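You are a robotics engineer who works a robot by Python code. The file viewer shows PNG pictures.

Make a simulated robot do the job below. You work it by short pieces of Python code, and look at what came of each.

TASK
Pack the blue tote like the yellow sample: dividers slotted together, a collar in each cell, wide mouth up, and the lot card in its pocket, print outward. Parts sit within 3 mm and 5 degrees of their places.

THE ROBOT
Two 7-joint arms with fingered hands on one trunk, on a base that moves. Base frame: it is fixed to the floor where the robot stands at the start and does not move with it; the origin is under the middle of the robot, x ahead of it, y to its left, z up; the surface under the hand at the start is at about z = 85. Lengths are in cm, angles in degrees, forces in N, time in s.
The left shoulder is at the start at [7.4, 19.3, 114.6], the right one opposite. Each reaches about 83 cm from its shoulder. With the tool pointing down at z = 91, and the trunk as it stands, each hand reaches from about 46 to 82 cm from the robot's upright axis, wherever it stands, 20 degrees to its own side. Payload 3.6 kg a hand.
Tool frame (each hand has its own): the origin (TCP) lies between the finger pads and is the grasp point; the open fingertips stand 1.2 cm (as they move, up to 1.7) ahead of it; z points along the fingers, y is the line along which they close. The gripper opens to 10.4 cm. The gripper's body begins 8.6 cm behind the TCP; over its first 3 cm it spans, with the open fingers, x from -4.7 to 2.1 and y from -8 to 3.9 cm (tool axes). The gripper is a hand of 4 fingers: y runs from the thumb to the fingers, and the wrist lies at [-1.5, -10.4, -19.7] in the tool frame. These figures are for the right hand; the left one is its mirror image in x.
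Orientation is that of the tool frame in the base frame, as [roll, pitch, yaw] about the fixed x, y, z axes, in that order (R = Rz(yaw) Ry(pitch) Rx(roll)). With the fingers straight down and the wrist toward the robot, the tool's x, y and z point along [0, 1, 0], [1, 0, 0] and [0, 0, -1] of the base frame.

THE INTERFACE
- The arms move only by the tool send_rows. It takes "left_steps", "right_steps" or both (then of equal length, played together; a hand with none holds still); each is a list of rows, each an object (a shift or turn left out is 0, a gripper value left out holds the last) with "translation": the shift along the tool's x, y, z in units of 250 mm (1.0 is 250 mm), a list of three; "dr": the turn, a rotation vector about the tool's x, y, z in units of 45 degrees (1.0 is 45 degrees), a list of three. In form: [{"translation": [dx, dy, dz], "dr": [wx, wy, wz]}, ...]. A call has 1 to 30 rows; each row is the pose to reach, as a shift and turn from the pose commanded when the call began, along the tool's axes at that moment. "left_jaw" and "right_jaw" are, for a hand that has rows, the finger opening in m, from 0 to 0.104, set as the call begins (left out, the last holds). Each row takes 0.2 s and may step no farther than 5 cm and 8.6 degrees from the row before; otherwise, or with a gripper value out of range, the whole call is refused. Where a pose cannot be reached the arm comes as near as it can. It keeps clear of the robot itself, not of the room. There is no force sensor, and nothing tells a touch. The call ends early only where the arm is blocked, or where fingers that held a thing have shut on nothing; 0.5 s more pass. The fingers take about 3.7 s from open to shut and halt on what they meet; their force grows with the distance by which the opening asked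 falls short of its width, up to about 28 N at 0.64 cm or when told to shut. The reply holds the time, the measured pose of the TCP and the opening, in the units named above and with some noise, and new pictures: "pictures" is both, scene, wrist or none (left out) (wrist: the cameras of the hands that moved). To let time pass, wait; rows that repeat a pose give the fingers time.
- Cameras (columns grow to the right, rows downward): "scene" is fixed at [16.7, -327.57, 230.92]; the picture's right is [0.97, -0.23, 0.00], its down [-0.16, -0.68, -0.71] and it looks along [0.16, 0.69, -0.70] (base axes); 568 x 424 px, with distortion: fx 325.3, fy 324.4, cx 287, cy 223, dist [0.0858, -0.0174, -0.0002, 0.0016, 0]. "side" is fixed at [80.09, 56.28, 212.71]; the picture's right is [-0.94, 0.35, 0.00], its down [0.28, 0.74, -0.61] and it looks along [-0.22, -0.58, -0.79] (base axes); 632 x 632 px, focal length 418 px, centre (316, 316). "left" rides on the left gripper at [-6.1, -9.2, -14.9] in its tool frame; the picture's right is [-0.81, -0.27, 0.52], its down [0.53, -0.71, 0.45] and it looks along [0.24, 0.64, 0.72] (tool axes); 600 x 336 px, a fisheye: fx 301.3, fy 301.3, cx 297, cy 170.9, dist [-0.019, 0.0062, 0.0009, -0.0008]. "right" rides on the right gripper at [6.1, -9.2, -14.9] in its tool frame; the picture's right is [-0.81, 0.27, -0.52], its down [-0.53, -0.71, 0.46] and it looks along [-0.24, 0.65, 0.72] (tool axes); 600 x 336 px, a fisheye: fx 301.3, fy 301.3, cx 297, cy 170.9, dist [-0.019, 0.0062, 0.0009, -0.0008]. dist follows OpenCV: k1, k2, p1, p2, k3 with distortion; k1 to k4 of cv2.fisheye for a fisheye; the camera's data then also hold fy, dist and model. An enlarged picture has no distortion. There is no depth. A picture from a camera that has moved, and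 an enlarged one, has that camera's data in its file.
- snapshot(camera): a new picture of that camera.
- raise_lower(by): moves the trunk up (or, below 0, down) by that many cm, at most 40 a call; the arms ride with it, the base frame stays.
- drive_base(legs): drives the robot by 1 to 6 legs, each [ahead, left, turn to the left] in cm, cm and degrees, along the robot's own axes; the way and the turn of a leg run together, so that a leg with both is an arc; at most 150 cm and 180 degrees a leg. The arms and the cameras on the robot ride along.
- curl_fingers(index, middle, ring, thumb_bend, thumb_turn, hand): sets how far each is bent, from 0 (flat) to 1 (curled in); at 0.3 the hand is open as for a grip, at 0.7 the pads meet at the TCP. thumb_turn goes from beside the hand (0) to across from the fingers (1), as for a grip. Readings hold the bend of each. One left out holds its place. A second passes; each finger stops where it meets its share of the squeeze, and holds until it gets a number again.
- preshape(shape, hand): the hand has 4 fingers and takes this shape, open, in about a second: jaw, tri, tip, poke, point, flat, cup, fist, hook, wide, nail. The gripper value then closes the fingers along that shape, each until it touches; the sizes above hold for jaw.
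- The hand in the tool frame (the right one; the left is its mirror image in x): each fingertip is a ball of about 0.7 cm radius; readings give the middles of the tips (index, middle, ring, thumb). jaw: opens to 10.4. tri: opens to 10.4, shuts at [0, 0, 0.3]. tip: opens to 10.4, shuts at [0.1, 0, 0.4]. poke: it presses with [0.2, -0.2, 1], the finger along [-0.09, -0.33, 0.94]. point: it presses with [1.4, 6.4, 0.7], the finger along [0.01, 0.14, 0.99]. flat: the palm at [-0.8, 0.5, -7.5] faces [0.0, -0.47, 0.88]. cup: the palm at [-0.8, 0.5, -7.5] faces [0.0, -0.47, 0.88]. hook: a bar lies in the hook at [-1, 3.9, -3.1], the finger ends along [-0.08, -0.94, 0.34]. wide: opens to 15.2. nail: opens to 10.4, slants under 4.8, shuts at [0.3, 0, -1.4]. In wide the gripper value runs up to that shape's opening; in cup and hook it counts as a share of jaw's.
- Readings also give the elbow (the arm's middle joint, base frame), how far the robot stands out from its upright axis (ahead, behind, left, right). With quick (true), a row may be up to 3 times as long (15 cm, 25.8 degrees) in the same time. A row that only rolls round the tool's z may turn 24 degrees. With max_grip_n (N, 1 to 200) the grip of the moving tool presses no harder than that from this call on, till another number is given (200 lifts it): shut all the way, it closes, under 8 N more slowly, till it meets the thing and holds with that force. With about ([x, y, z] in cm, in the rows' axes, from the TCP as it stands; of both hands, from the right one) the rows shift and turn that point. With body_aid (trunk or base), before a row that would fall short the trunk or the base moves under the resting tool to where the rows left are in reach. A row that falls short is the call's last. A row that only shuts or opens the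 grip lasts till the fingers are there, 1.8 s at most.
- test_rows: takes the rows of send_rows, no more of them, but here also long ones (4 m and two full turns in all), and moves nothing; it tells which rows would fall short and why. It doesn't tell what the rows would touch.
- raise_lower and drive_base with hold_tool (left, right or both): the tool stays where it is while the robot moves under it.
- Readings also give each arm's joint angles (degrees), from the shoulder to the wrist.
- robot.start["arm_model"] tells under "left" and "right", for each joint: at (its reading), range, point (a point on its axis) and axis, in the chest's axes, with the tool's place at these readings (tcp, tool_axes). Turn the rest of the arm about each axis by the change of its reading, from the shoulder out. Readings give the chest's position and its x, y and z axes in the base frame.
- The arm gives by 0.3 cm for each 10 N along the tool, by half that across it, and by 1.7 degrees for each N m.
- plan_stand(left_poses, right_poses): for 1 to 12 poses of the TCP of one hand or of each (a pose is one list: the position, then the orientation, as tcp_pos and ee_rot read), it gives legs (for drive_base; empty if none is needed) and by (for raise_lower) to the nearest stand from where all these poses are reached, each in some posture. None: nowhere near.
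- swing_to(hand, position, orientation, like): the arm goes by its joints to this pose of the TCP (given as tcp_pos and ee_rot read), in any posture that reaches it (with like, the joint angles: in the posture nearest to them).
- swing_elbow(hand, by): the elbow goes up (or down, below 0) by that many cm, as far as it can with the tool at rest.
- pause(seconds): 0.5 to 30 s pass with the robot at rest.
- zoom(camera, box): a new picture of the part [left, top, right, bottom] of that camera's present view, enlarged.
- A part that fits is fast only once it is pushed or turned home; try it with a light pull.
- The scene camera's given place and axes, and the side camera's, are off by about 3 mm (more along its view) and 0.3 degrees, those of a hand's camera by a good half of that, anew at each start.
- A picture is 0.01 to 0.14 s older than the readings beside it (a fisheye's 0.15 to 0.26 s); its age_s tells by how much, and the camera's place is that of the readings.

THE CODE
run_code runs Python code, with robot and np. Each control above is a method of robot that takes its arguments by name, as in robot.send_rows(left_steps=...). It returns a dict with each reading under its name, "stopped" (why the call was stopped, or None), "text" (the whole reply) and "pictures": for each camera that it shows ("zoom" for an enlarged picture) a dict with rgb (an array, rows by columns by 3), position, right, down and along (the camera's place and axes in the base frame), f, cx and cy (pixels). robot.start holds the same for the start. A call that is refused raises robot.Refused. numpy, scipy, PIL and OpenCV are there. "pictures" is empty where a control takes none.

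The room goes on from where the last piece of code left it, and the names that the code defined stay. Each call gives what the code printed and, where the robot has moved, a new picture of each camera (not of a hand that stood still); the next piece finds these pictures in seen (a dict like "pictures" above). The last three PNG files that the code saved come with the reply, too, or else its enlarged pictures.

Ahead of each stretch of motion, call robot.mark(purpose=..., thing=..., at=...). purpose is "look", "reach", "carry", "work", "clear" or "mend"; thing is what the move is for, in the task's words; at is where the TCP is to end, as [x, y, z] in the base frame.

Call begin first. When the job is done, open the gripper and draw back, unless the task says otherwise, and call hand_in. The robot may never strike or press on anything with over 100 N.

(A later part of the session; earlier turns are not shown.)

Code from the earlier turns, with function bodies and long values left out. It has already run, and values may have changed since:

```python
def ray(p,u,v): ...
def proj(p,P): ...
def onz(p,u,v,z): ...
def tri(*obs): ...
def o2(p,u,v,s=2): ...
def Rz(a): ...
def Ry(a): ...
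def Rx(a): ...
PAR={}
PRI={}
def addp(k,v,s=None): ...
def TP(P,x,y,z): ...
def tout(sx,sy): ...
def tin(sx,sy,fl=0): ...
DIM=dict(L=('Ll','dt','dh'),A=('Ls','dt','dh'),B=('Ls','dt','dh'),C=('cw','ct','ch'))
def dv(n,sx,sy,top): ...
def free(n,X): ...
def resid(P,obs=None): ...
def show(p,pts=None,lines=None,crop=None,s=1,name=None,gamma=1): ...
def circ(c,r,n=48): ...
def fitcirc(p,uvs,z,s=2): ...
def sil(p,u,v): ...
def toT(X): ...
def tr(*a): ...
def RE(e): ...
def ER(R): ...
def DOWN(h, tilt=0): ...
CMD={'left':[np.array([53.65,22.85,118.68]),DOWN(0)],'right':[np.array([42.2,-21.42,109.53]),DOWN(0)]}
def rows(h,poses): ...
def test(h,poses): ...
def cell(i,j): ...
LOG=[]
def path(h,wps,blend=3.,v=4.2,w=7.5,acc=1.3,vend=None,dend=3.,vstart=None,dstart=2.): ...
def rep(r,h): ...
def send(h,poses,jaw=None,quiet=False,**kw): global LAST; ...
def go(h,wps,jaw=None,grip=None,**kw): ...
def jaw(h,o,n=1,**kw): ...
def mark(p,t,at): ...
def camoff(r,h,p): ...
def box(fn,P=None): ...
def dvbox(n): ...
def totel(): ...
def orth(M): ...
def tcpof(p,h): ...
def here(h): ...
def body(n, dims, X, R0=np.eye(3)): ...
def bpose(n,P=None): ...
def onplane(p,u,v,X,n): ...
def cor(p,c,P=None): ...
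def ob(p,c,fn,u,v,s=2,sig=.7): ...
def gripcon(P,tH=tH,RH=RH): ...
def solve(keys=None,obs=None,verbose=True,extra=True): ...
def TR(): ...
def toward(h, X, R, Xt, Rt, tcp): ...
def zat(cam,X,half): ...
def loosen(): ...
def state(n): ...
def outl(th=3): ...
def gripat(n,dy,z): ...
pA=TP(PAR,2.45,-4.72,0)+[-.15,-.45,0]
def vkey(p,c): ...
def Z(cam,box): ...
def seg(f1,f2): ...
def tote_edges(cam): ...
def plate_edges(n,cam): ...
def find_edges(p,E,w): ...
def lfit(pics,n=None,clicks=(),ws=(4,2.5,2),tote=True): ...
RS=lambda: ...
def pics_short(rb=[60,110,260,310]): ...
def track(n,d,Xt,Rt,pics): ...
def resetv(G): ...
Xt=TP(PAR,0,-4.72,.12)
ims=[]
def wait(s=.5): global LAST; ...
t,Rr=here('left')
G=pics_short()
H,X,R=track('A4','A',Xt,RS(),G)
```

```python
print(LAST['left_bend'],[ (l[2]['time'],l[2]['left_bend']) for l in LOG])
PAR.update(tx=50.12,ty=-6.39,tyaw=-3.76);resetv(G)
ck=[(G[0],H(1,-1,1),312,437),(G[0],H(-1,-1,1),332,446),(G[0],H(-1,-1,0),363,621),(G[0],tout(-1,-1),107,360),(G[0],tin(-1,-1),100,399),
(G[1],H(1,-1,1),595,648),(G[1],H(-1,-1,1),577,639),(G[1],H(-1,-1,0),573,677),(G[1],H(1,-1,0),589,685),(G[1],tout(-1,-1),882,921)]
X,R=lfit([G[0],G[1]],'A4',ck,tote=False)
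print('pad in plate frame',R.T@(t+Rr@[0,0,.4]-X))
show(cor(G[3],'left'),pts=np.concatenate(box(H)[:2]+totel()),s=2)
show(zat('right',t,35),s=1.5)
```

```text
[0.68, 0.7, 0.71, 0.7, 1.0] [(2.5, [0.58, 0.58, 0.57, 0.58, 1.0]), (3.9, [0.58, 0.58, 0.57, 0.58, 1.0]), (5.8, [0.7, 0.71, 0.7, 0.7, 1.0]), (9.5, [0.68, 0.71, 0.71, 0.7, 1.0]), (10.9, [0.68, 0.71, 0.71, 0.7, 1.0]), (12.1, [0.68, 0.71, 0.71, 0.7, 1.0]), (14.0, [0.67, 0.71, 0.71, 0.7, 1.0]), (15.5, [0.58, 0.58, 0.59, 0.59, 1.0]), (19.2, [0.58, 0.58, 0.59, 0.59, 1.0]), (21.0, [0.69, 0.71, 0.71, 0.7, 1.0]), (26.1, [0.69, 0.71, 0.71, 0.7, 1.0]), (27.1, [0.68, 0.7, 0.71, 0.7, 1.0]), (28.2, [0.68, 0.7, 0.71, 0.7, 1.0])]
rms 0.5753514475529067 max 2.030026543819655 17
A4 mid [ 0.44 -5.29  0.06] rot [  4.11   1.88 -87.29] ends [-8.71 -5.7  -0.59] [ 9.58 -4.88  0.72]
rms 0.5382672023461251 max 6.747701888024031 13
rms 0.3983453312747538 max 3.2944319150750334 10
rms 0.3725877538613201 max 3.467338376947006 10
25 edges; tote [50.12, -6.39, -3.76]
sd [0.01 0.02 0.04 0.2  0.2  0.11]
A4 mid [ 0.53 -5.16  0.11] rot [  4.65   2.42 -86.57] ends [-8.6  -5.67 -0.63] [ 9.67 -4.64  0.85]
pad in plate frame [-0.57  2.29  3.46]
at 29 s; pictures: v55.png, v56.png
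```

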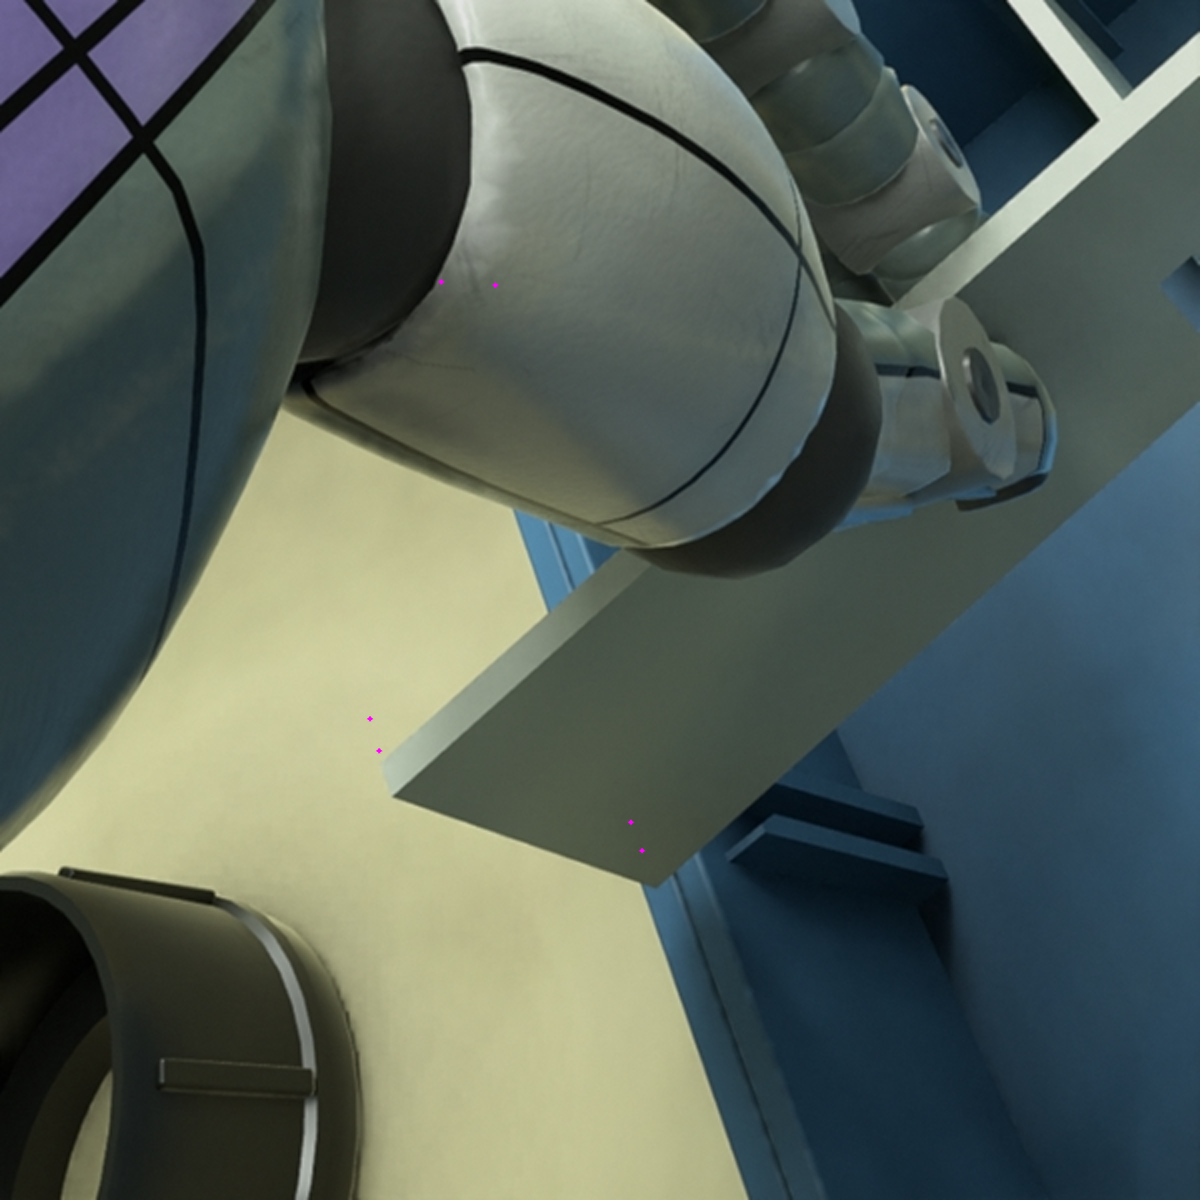

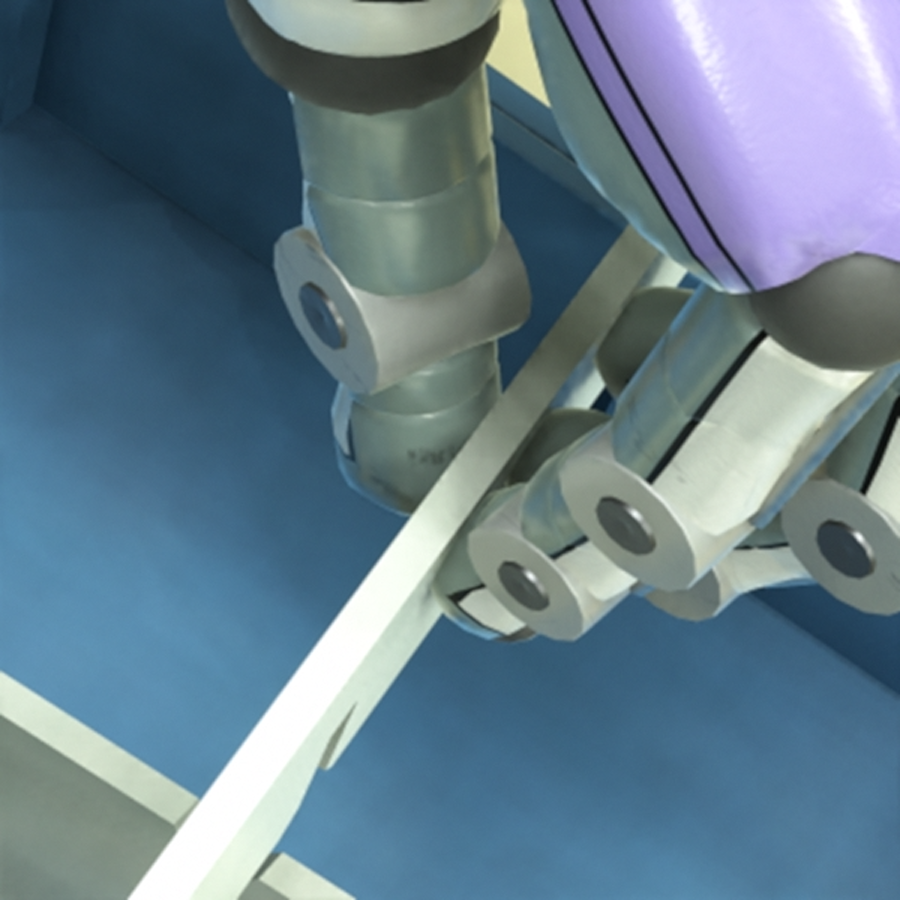

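```python
mark('mend','short divider',CMD['left'][0]+[0,0,.4])
p0,R0=CMD['left']
r=send('left',[(p0+[0,0,dz],R0) for dz in(.15,.28,.36,.4)],jaw=0,max_grip_n=7)
Ga=pics_short();rep(wait(),'left');G=pics_short()
def mont(*Gs):
    show({'rgb':np.hstack([np.vstack([g[2]['rgb'][50:250,280:580],g[1]['rgb'][200:400,150:450],g[0]['rgb'][170:370,40:340],g[3]['rgb'][0:300,300:600]]) for g in Gs])},s=1.5)
mont(Ga,G)
```

```text
left t 30.0 stop None tcp [52.3, -11.3, 95.37] [179.4, 1.6, -14.8] cmd [ 52.34 -11.49  95.16] [179.35   1.7  -14.72] open 0.0 
  tips [[-0.63, 0.82, 0.5], [0.92, 0.68, 0.51], [2.86, 0.32, 0.0], [0.14, -0.78, 0.39]] q [106.5, 5.4, -65.2, 64.9, 97.0, -81.4, -49.0] chest [5.72, -0.02, 115.62]
{"left joints allow a turn about the tool's z of": [30.0, -140.0]}
left t 30.5 stop None tcp [52.3, -11.3, 95.36] [179.4, 1.6, -14.8] cmd [ 52.34 -11.49  95.16] [179.35   1.7  -14.72] open 0.0 
  tips [[-0.59, 0.74, 0.53], [0.92, 0.68, 0.51], [2.83, 0.37, 0.08], [0.14, -0.78, 0.39]] q [106.5, 5.4, -65.2, 64.9, 97.0, -81.4, -49.0] chest [5.72, -0.02, 115.62]
at 31 s; pictures: scene, left, side, v57.png
```

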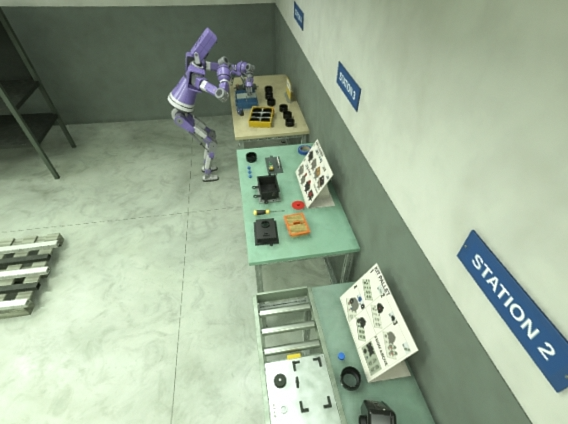

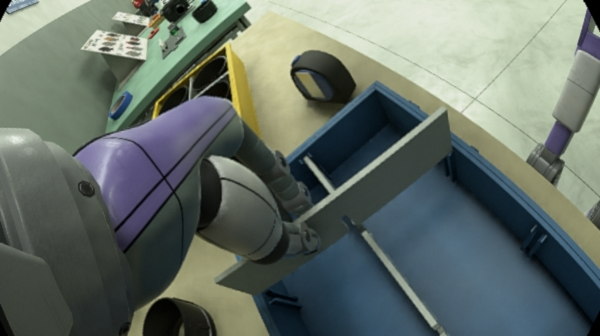

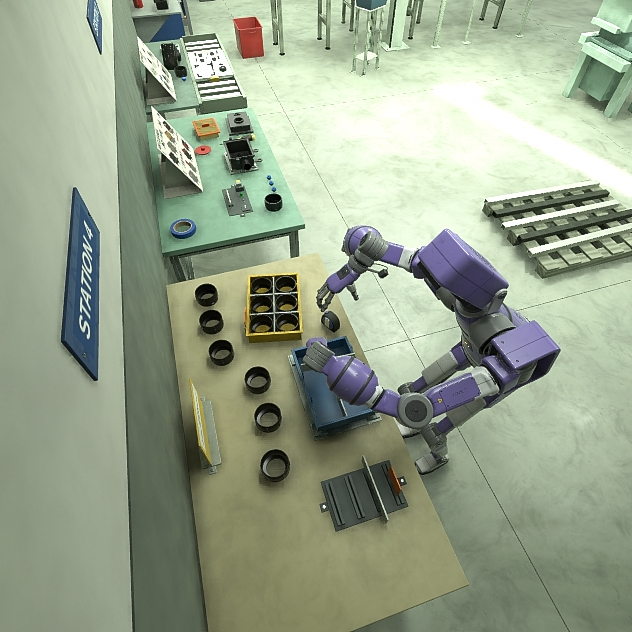

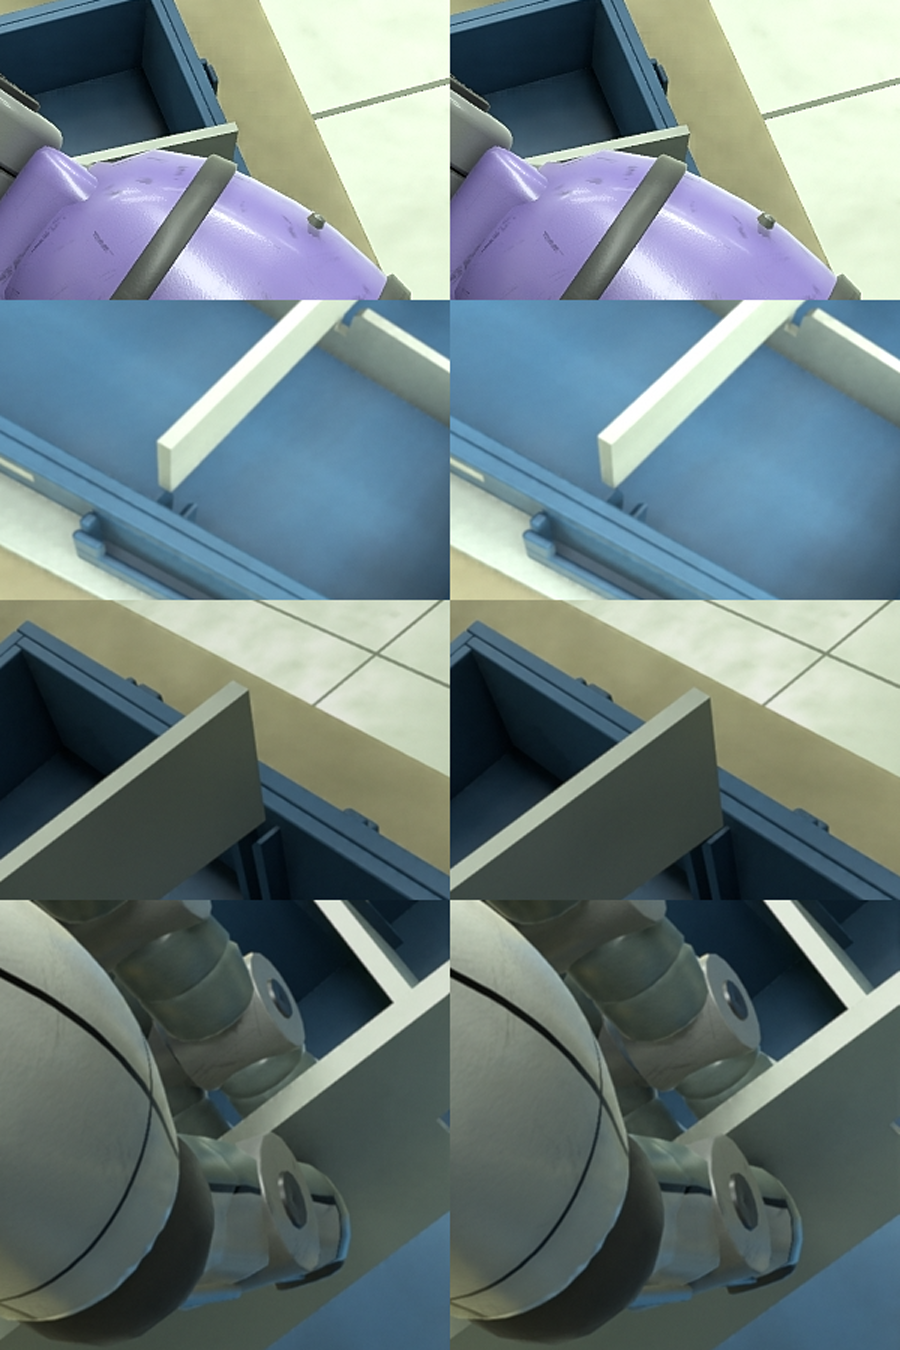

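```python
t,Rr=here('left')
H=body('A5',DIM['A'],TP(PAR,0,-4.5,.5),RS())
ck=[(G[0],H(1,-1,1),407,457),(G[0],H(-1,-1,1),428,471),(G[0],H(-1,-1,0),443,639),(G[0],tout(-1,-1),113,368),
(G[1],H(1,-1,1),516,591),(G[1],H(-1,-1,1),497,580),(G[1],H(-1,-1,0),501,643),(G[1],H(1,-1,0),517,652),(G[1],tout(-1,-1),882,921),
(G[2],H(1,-1,1),875,267),(G[2],H(-1,-1,1),879,279)]
X,R=lfit(G,'A5',ck,ws=(5,4,2.5,2),tote=False)
for p in G[1:]: show(cor(p,p['cam']),pts=np.concatenate(box(H)[:2]+totel()),s=2)
```

```text
by camera [ 52.53 -11.17  95.46] [179.32   1.62 -14.81] cmd [ 52.34 -11.49  95.16] [179.35   1.7  -14.72]
rms 0.5427951661165208 max 1.480829445820504 21
A5 mid [ 0.21 -4.53  0.37] rot [  0.83  -0.8  -92.39] ends [-8.96 -4.15  0.23] [ 9.38 -4.91  0.5 ]
rms 0.49706796821145594 max 10.47786008952285 11
rms 0.33272992655172257 max 6.0445985914066895 10
rms 0.26991751722126994 max 2.381365500850938 12
rms 0.260557949255042 max 2.2747700126325965 9
51 edges; tote [50.12, -6.39, -3.76]
sd [0.01 0.01 0.01 0.08 0.1  0.06]
A5 mid [ 0.29 -4.61  0.41] rot [  1.2   -0.48 -92.81] ends [-8.88 -4.16  0.22] [ 9.45 -5.06  0.61]
at 31 s; pictures: v58.png, v59.png, v60.png
```

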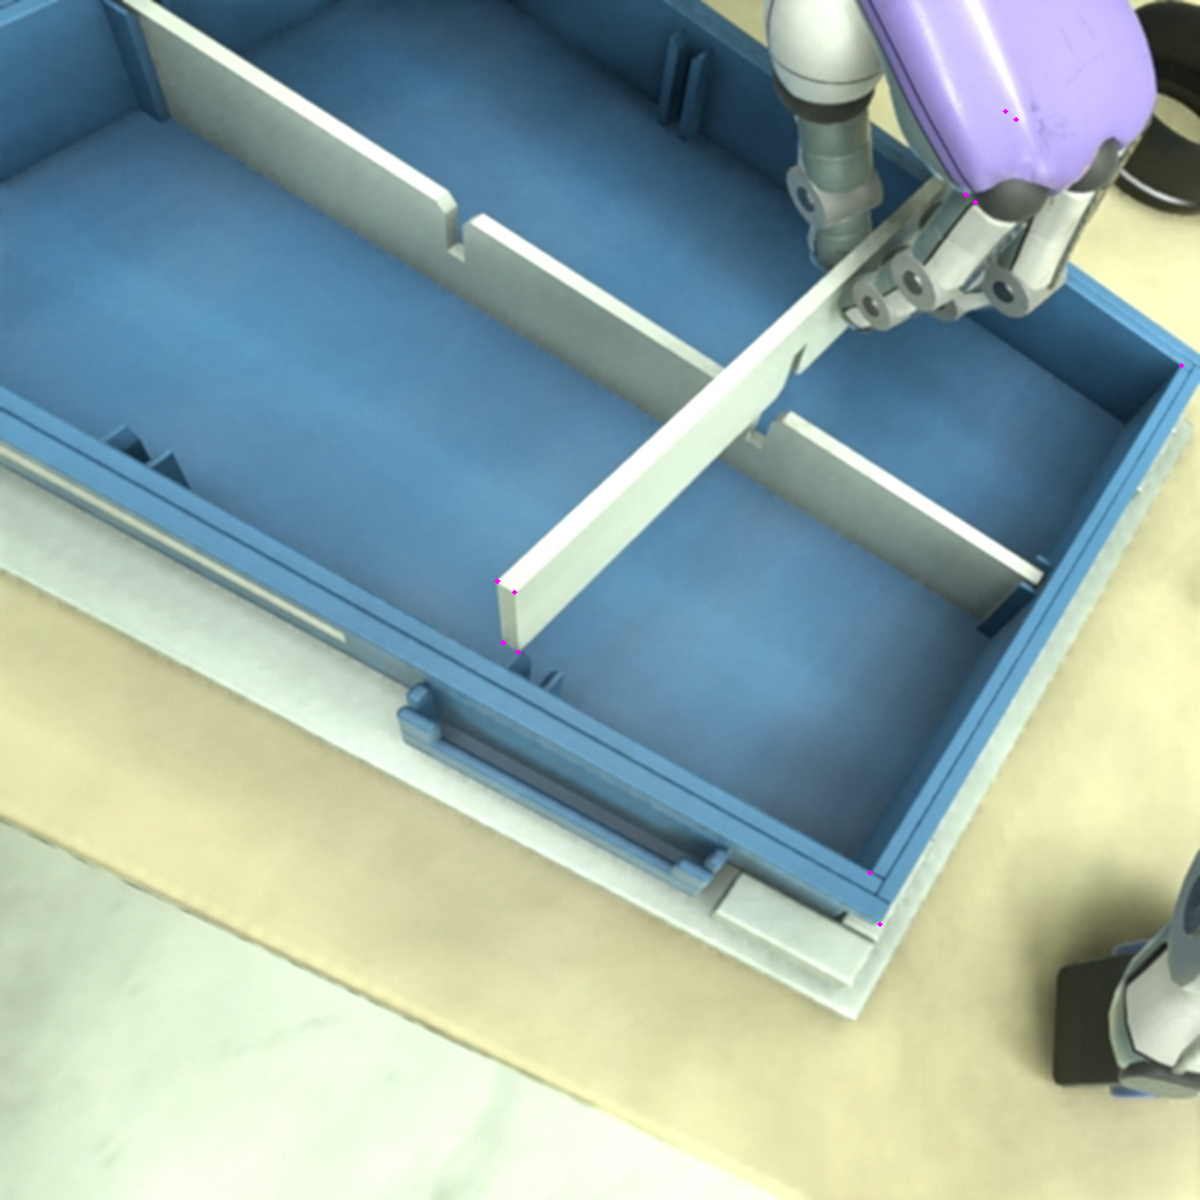

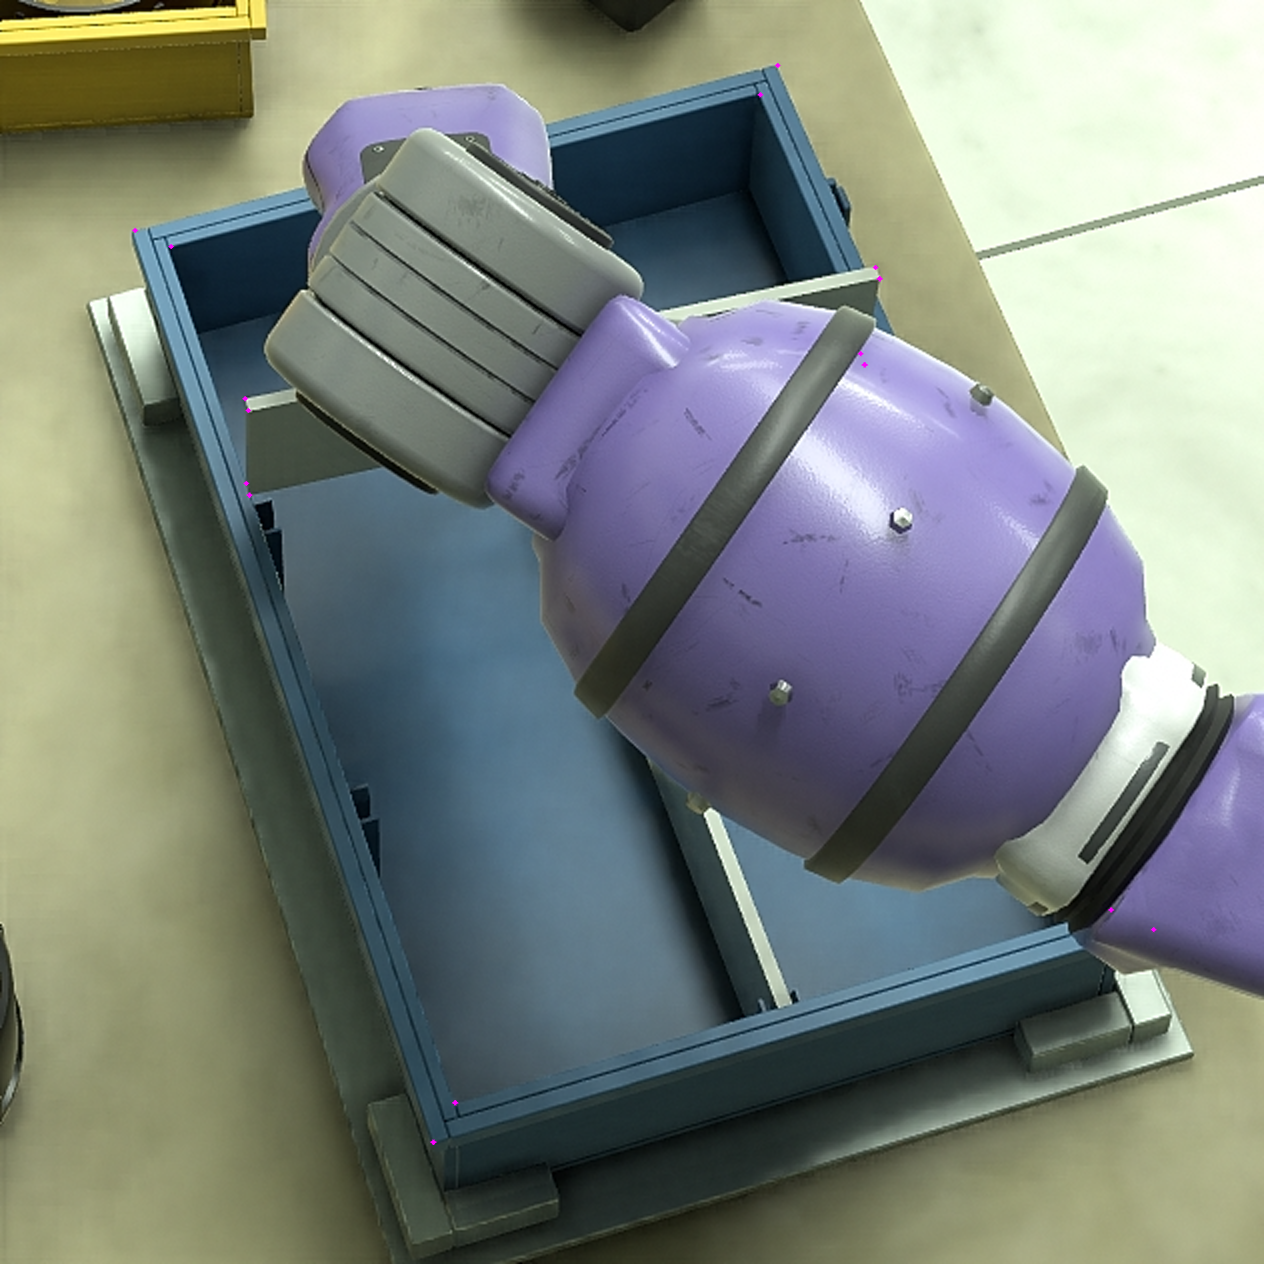

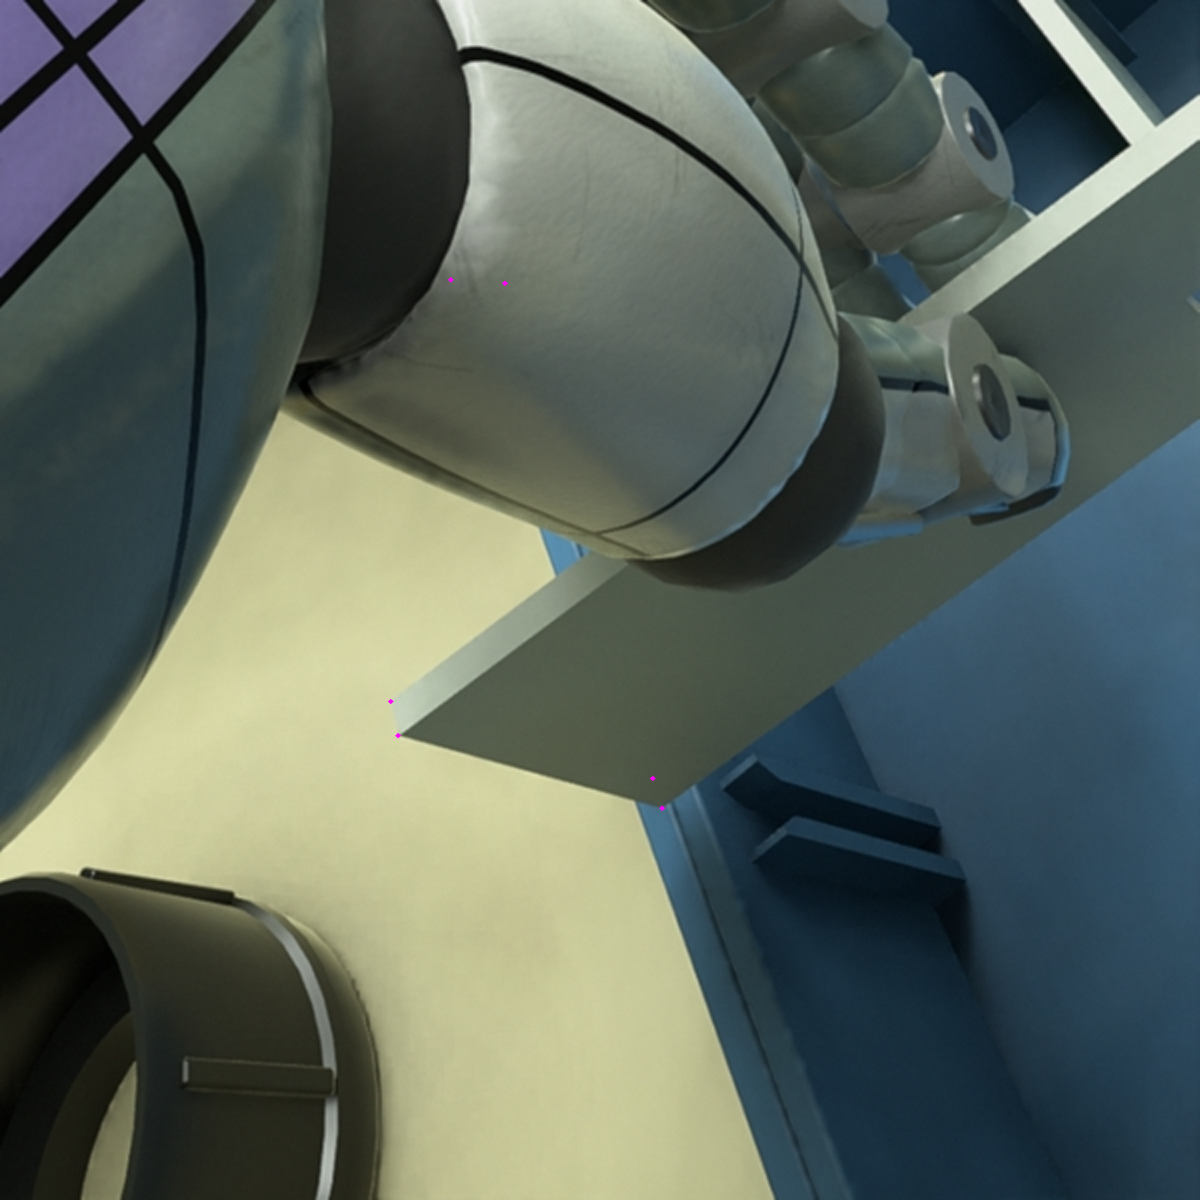

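```python
Xt=TP(PAR,0.02,-4.72,0.03);Rt=RS()@Rx(1.0)
mark('work','short divider',[*pA[:2],89.7])
go('left',[toward('left',X,R,Xt,Rt,t)],v=.6,w=2,acc=.35)
t,Rr=here('left');G=pics_short()
def track(n,d,Xt,Rt,pics,tote=False):
    H=body(n,DIM[d],Xt,Rt)
    for i in range(3): PRI[f'{n}p{i}']=(Xt[i],.4);PRI[f'{n}w{i}']=(0,2)
    lfit(pics,None,(),ws=(7,4,2.5),tote=tote)
    X,R=lfit(pics,n,(),ws=(6,4,3,2),tote=tote);return H,X,R
H,X,R=track('A6','A',Xt,Rt,G)
for p in G[:3]: show(cor(p,p['cam']),pts=np.concatenate(box(H)[:2]+totel()),s=2)
```

```text
left t 31.7 stop None tcp [52.16, -11.18, 94.79] [-179.9, 2.2, -12.2] cmd [ 52.08 -11.5   94.76] [179.79   1.97 -11.9 ] open 0.0 
  tips [[-0.59, 0.74, 0.53], [1.16, 0.6, 0.46], [2.8, 0.29, -0.01], [0.14, -0.78, 0.39]] q [105.9, 6.3, -65.6, 67.0, 95.7, -80.1, -45.4] chest [5.72, -0.02, 115.62]
{"left joints allow a turn about the tool's z of": [40.0, -130.0]}
by camera [ 52.19 -11.18  94.88] [179.98   2.12 -12.14] cmd [ 52.08 -11.5   94.76] [179.79   1.97 -11.9 ]
rms 0.2051291234137596 max 1.2034523925468548 10
rms 0.20966313680009888 max 1.4419681878290111 7
rms 0.20454731006027432 max 1.1979337661911094 6
24 edges; tote [50.12, -6.39, -3.76]
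rms 0.3406797173395099 max 7.543909600022274 9
rms 0.31456675520020827 max 7.361721094912004 7
rms 0.2423118539795796 max 3.3561428294246114 7
rms 0.236504123506178 max 2.1315870207263905 6
49 edges; tote [50.12, -6.39, -3.76]
sd [0.01 0.01 0.01 0.09 0.1  0.07]
A6 mid [ 0.02 -4.64  0.06] rot [  1.03   0.03 -89.95] ends [-9.16 -4.65 -0.1 ] [ 9.2  -4.63  0.22]
at 32 s; pictures: scene, left, side, v61.png, v62.png, v63.png
```

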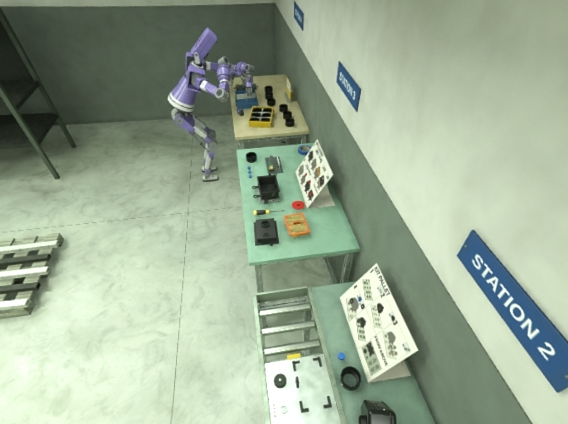

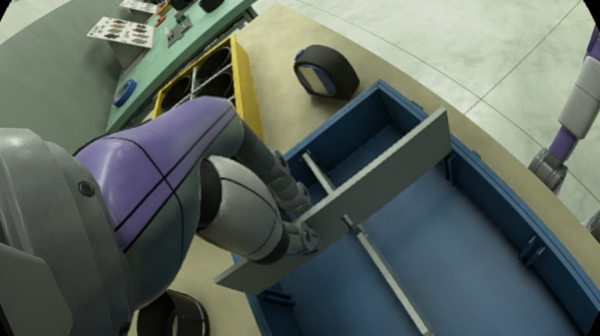

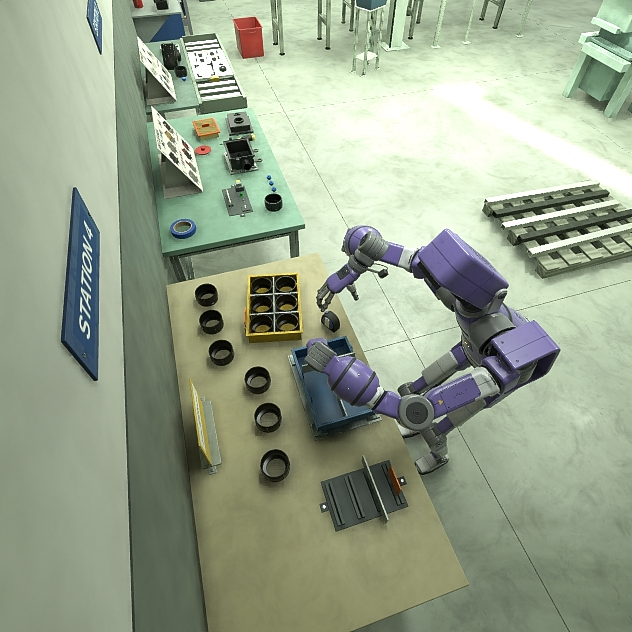

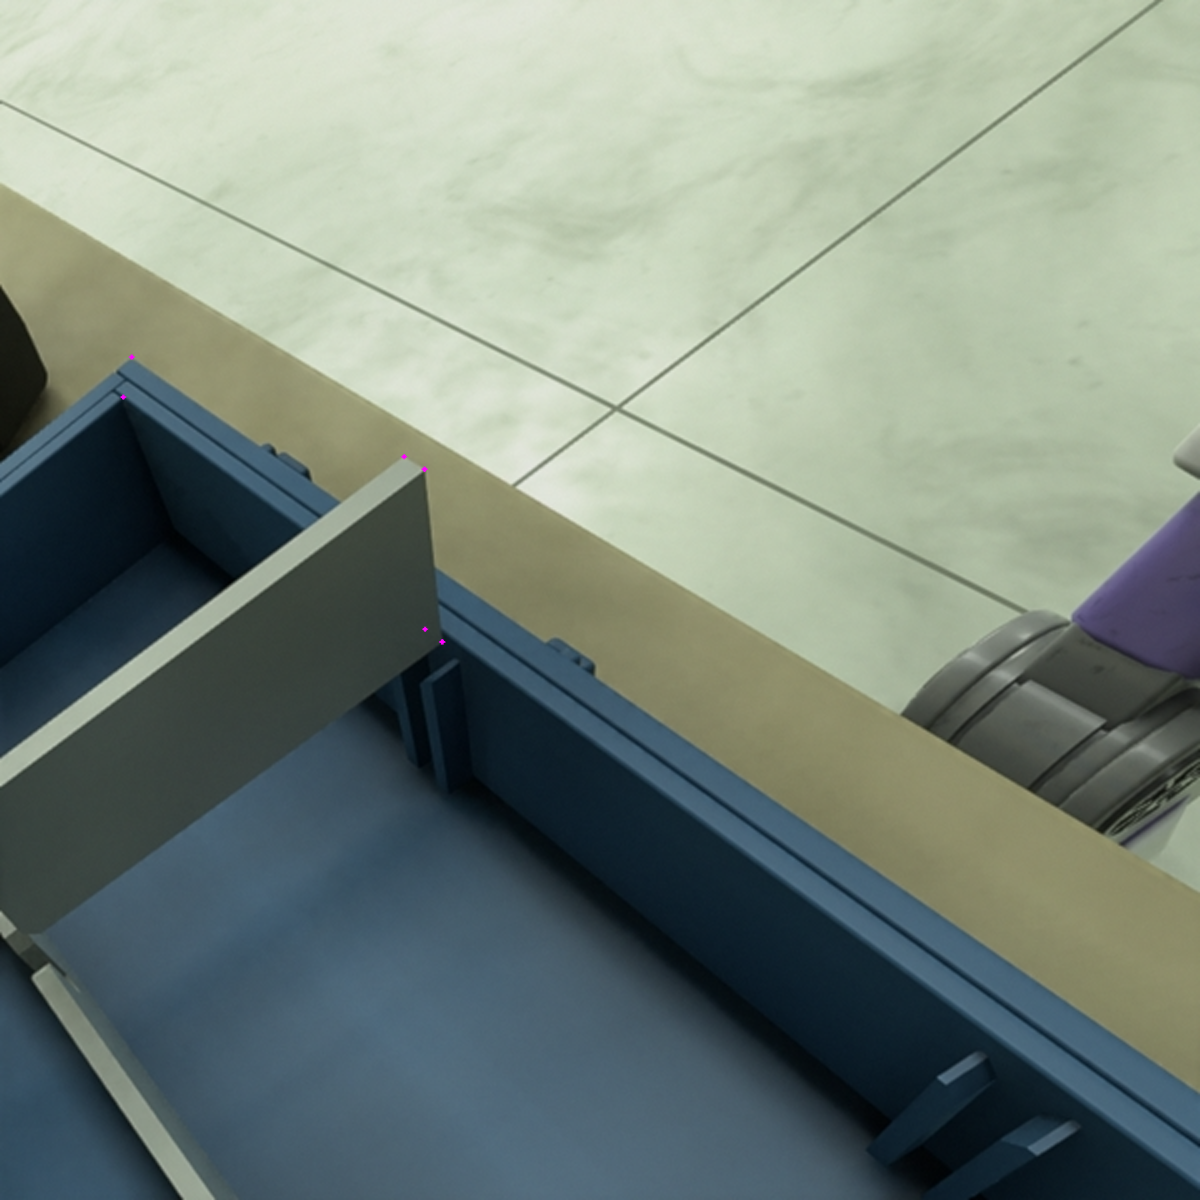

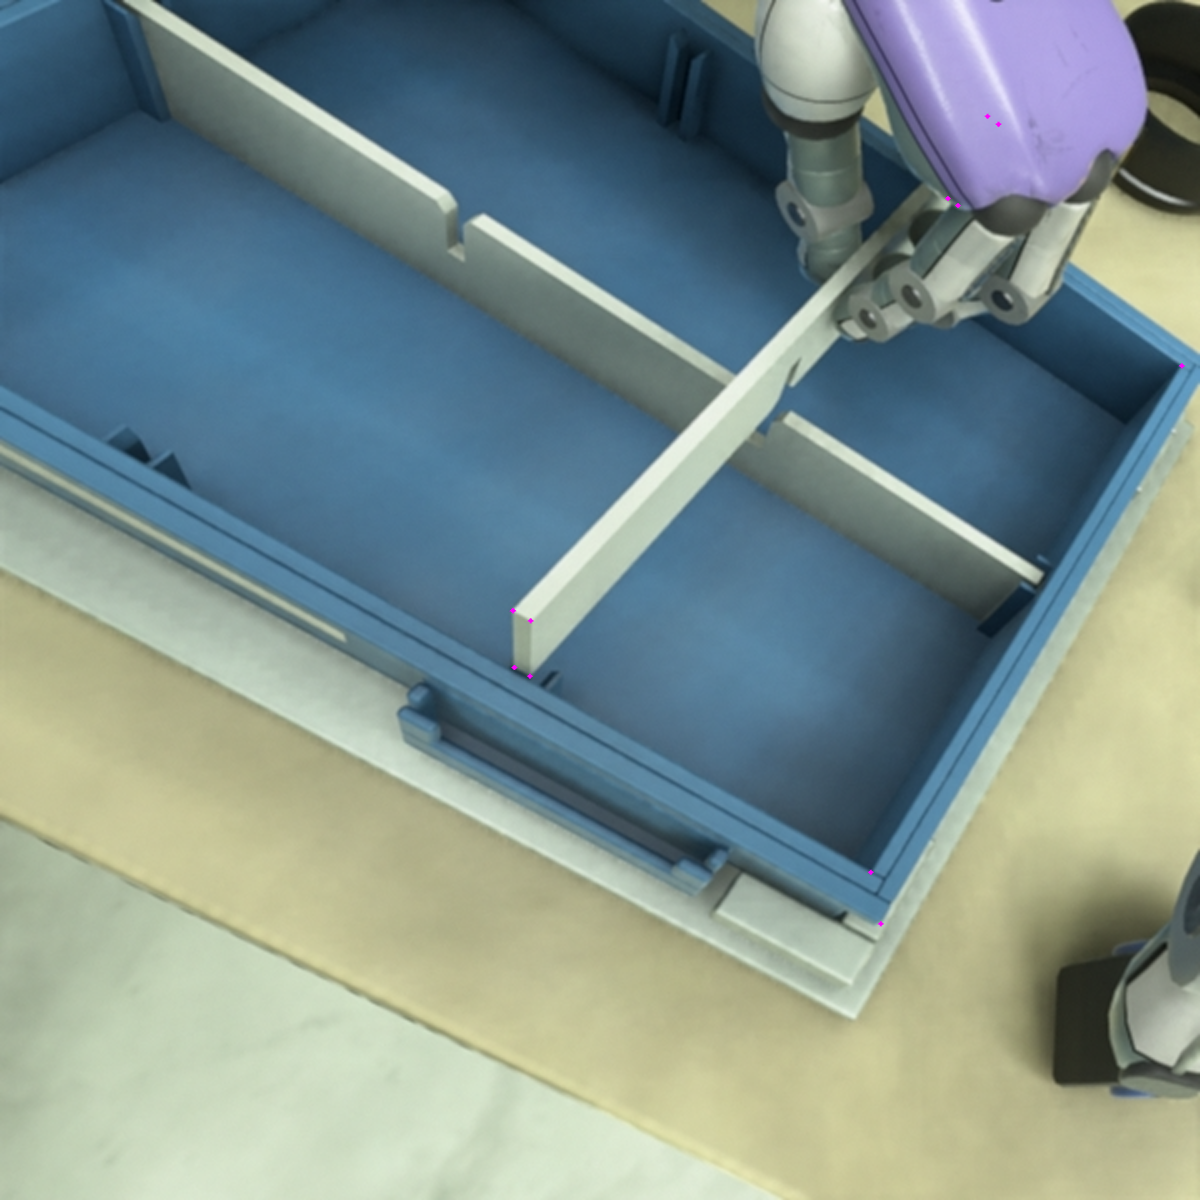

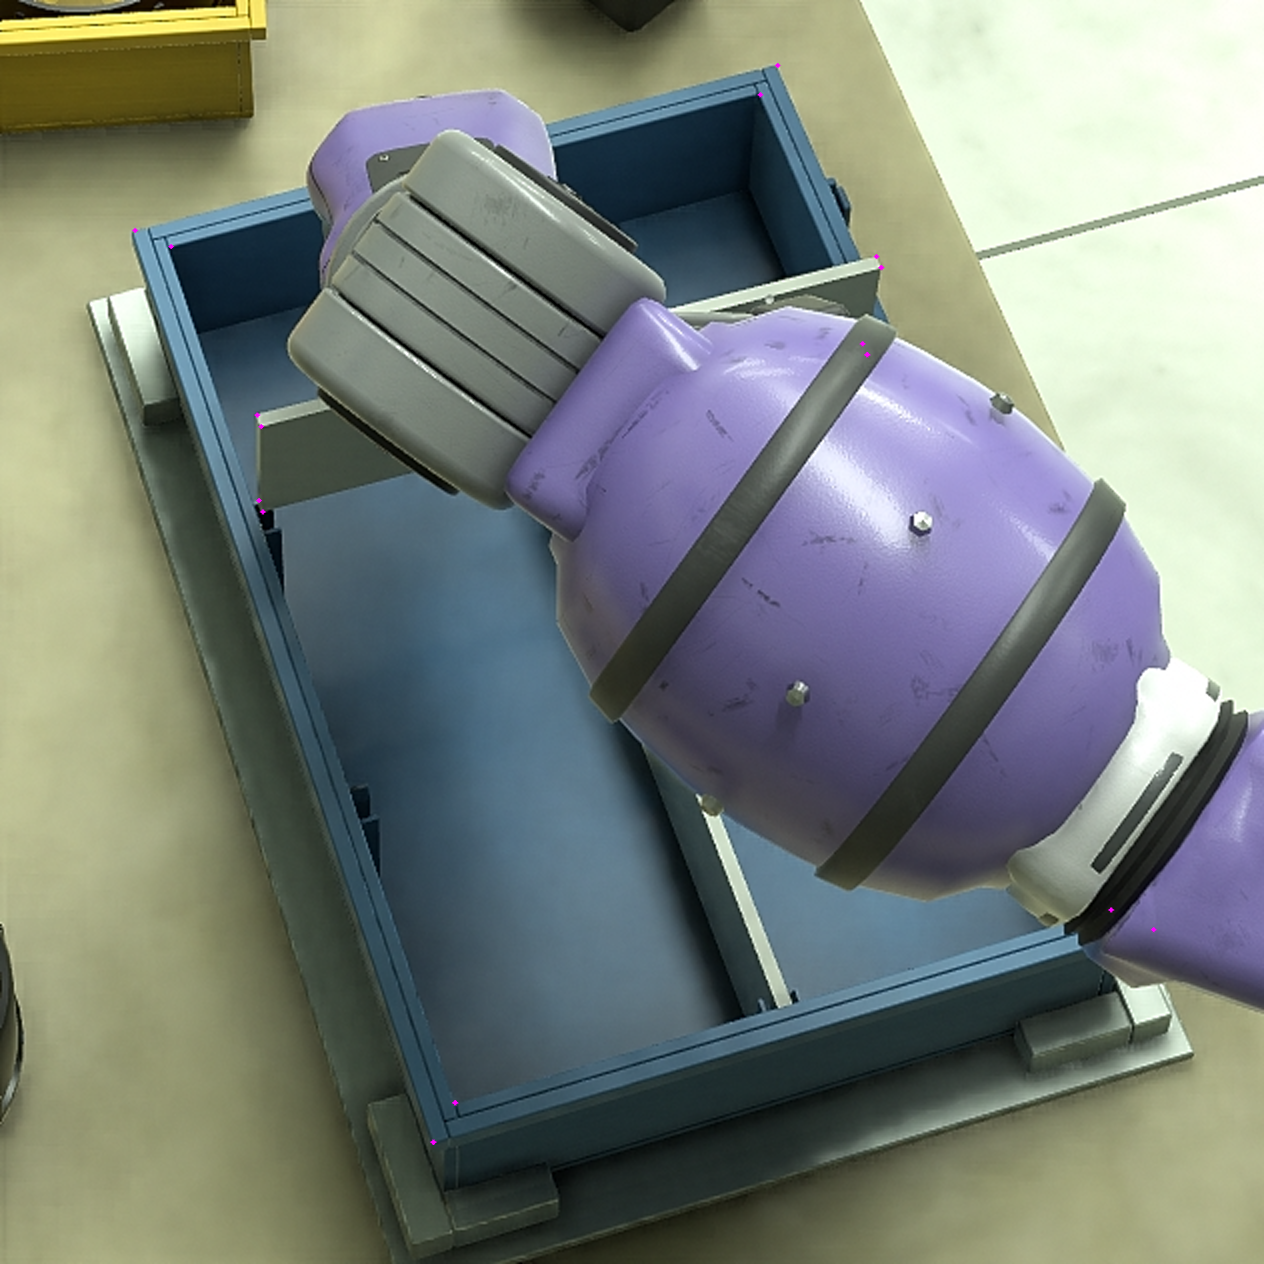

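```python
Xt=TP(PAR,-0.02,-4.71,-1.4);Rt=RS()@Rx(.3)
go('left',[toward('left',X,R,Xt,Rt,t)],v=.5,w=2,acc=.4)
t,Rr=here('left');G=pics_short()
H,X,R=track('A7','A',Xt,Rt,G)
e=ER(RS().T@R)
if np.linalg.norm(X-Xt)<.3 and np.abs(e).max()<1.3:
    Xt=TP(PAR,0,-4.71,-5.27);Rt=RS();tgt=toward('left',X,R,Xt,Rt,t)
    go('left',[(tgt[0]+[0,0,3.1],tgt[1]),tgt],v=.9,w=3,acc=.6,vend=.4,dend=.7,blend=.3)
    t,Rr=here('left');G=pics_short()
    H,X,R=track('A8','A',TP(PAR,0,-4.71,-5.05),Rt,G,tote=True)
for p in G[:3]: show(cor(p,p['cam']),pts=np.concatenate(box(H)[:2]+totel()),s=2)
```

```text
left t 33.2 stop None tcp [52.19, -11.39, 93.7] [180.0, 2.5, -12.2] cmd [ 52.09 -11.57  93.27] [179.66   2.68 -11.95] open 0.0 
  tips [[-0.6, 0.83, 0.47], [1.16, 0.6, 0.46], [2.8, 0.29, -0.01], [-0.05, -0.84, 0.44]] q [104.7, 5.8, -66.0, 65.9, 95.2, -79.6, -46.5] chest [5.7, -0.02, 115.62]
{"left joints allow a turn about the tool's z of": [30.0, -130.0]}
by camera [ 52.33 -11.45  93.65] [179.93   2.46 -12.25] cmd [ 52.09 -11.57  93.27] [179.66   2.68 -11.95]
rms 0.2081640474546803 max 1.5435842758796765 11
rms 0.20000392182472396 max 1.2974182344262657 9
rms 0.21676515820207906 max 1.1993355992043775 7
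25 edges; tote [50.12, -6.39, -3.76]
rms 0.9175431793111289 max 17.886508415382576 14
rms 0.6607180281564008 max 9.204448829448765 13
rms 0.5527193494209719 max 3.9973782225961876 9
rms 0.3666498341343525 max 3.301058033392535 13
39 edges; tote [50.12, -6.39, -3.76]
sd [0.01 0.02 0.02 0.28 0.32 0.1 ]
A7 mid [ 0.39 -4.84 -1.41] rot [  5.62  -1.89 -89.89] ends [-8.75 -4.89 -2.31] [ 9.52 -4.8  -0.51]
at 33 s; pictures: scene, left, side, v64.png, v65.png, v66.png
```

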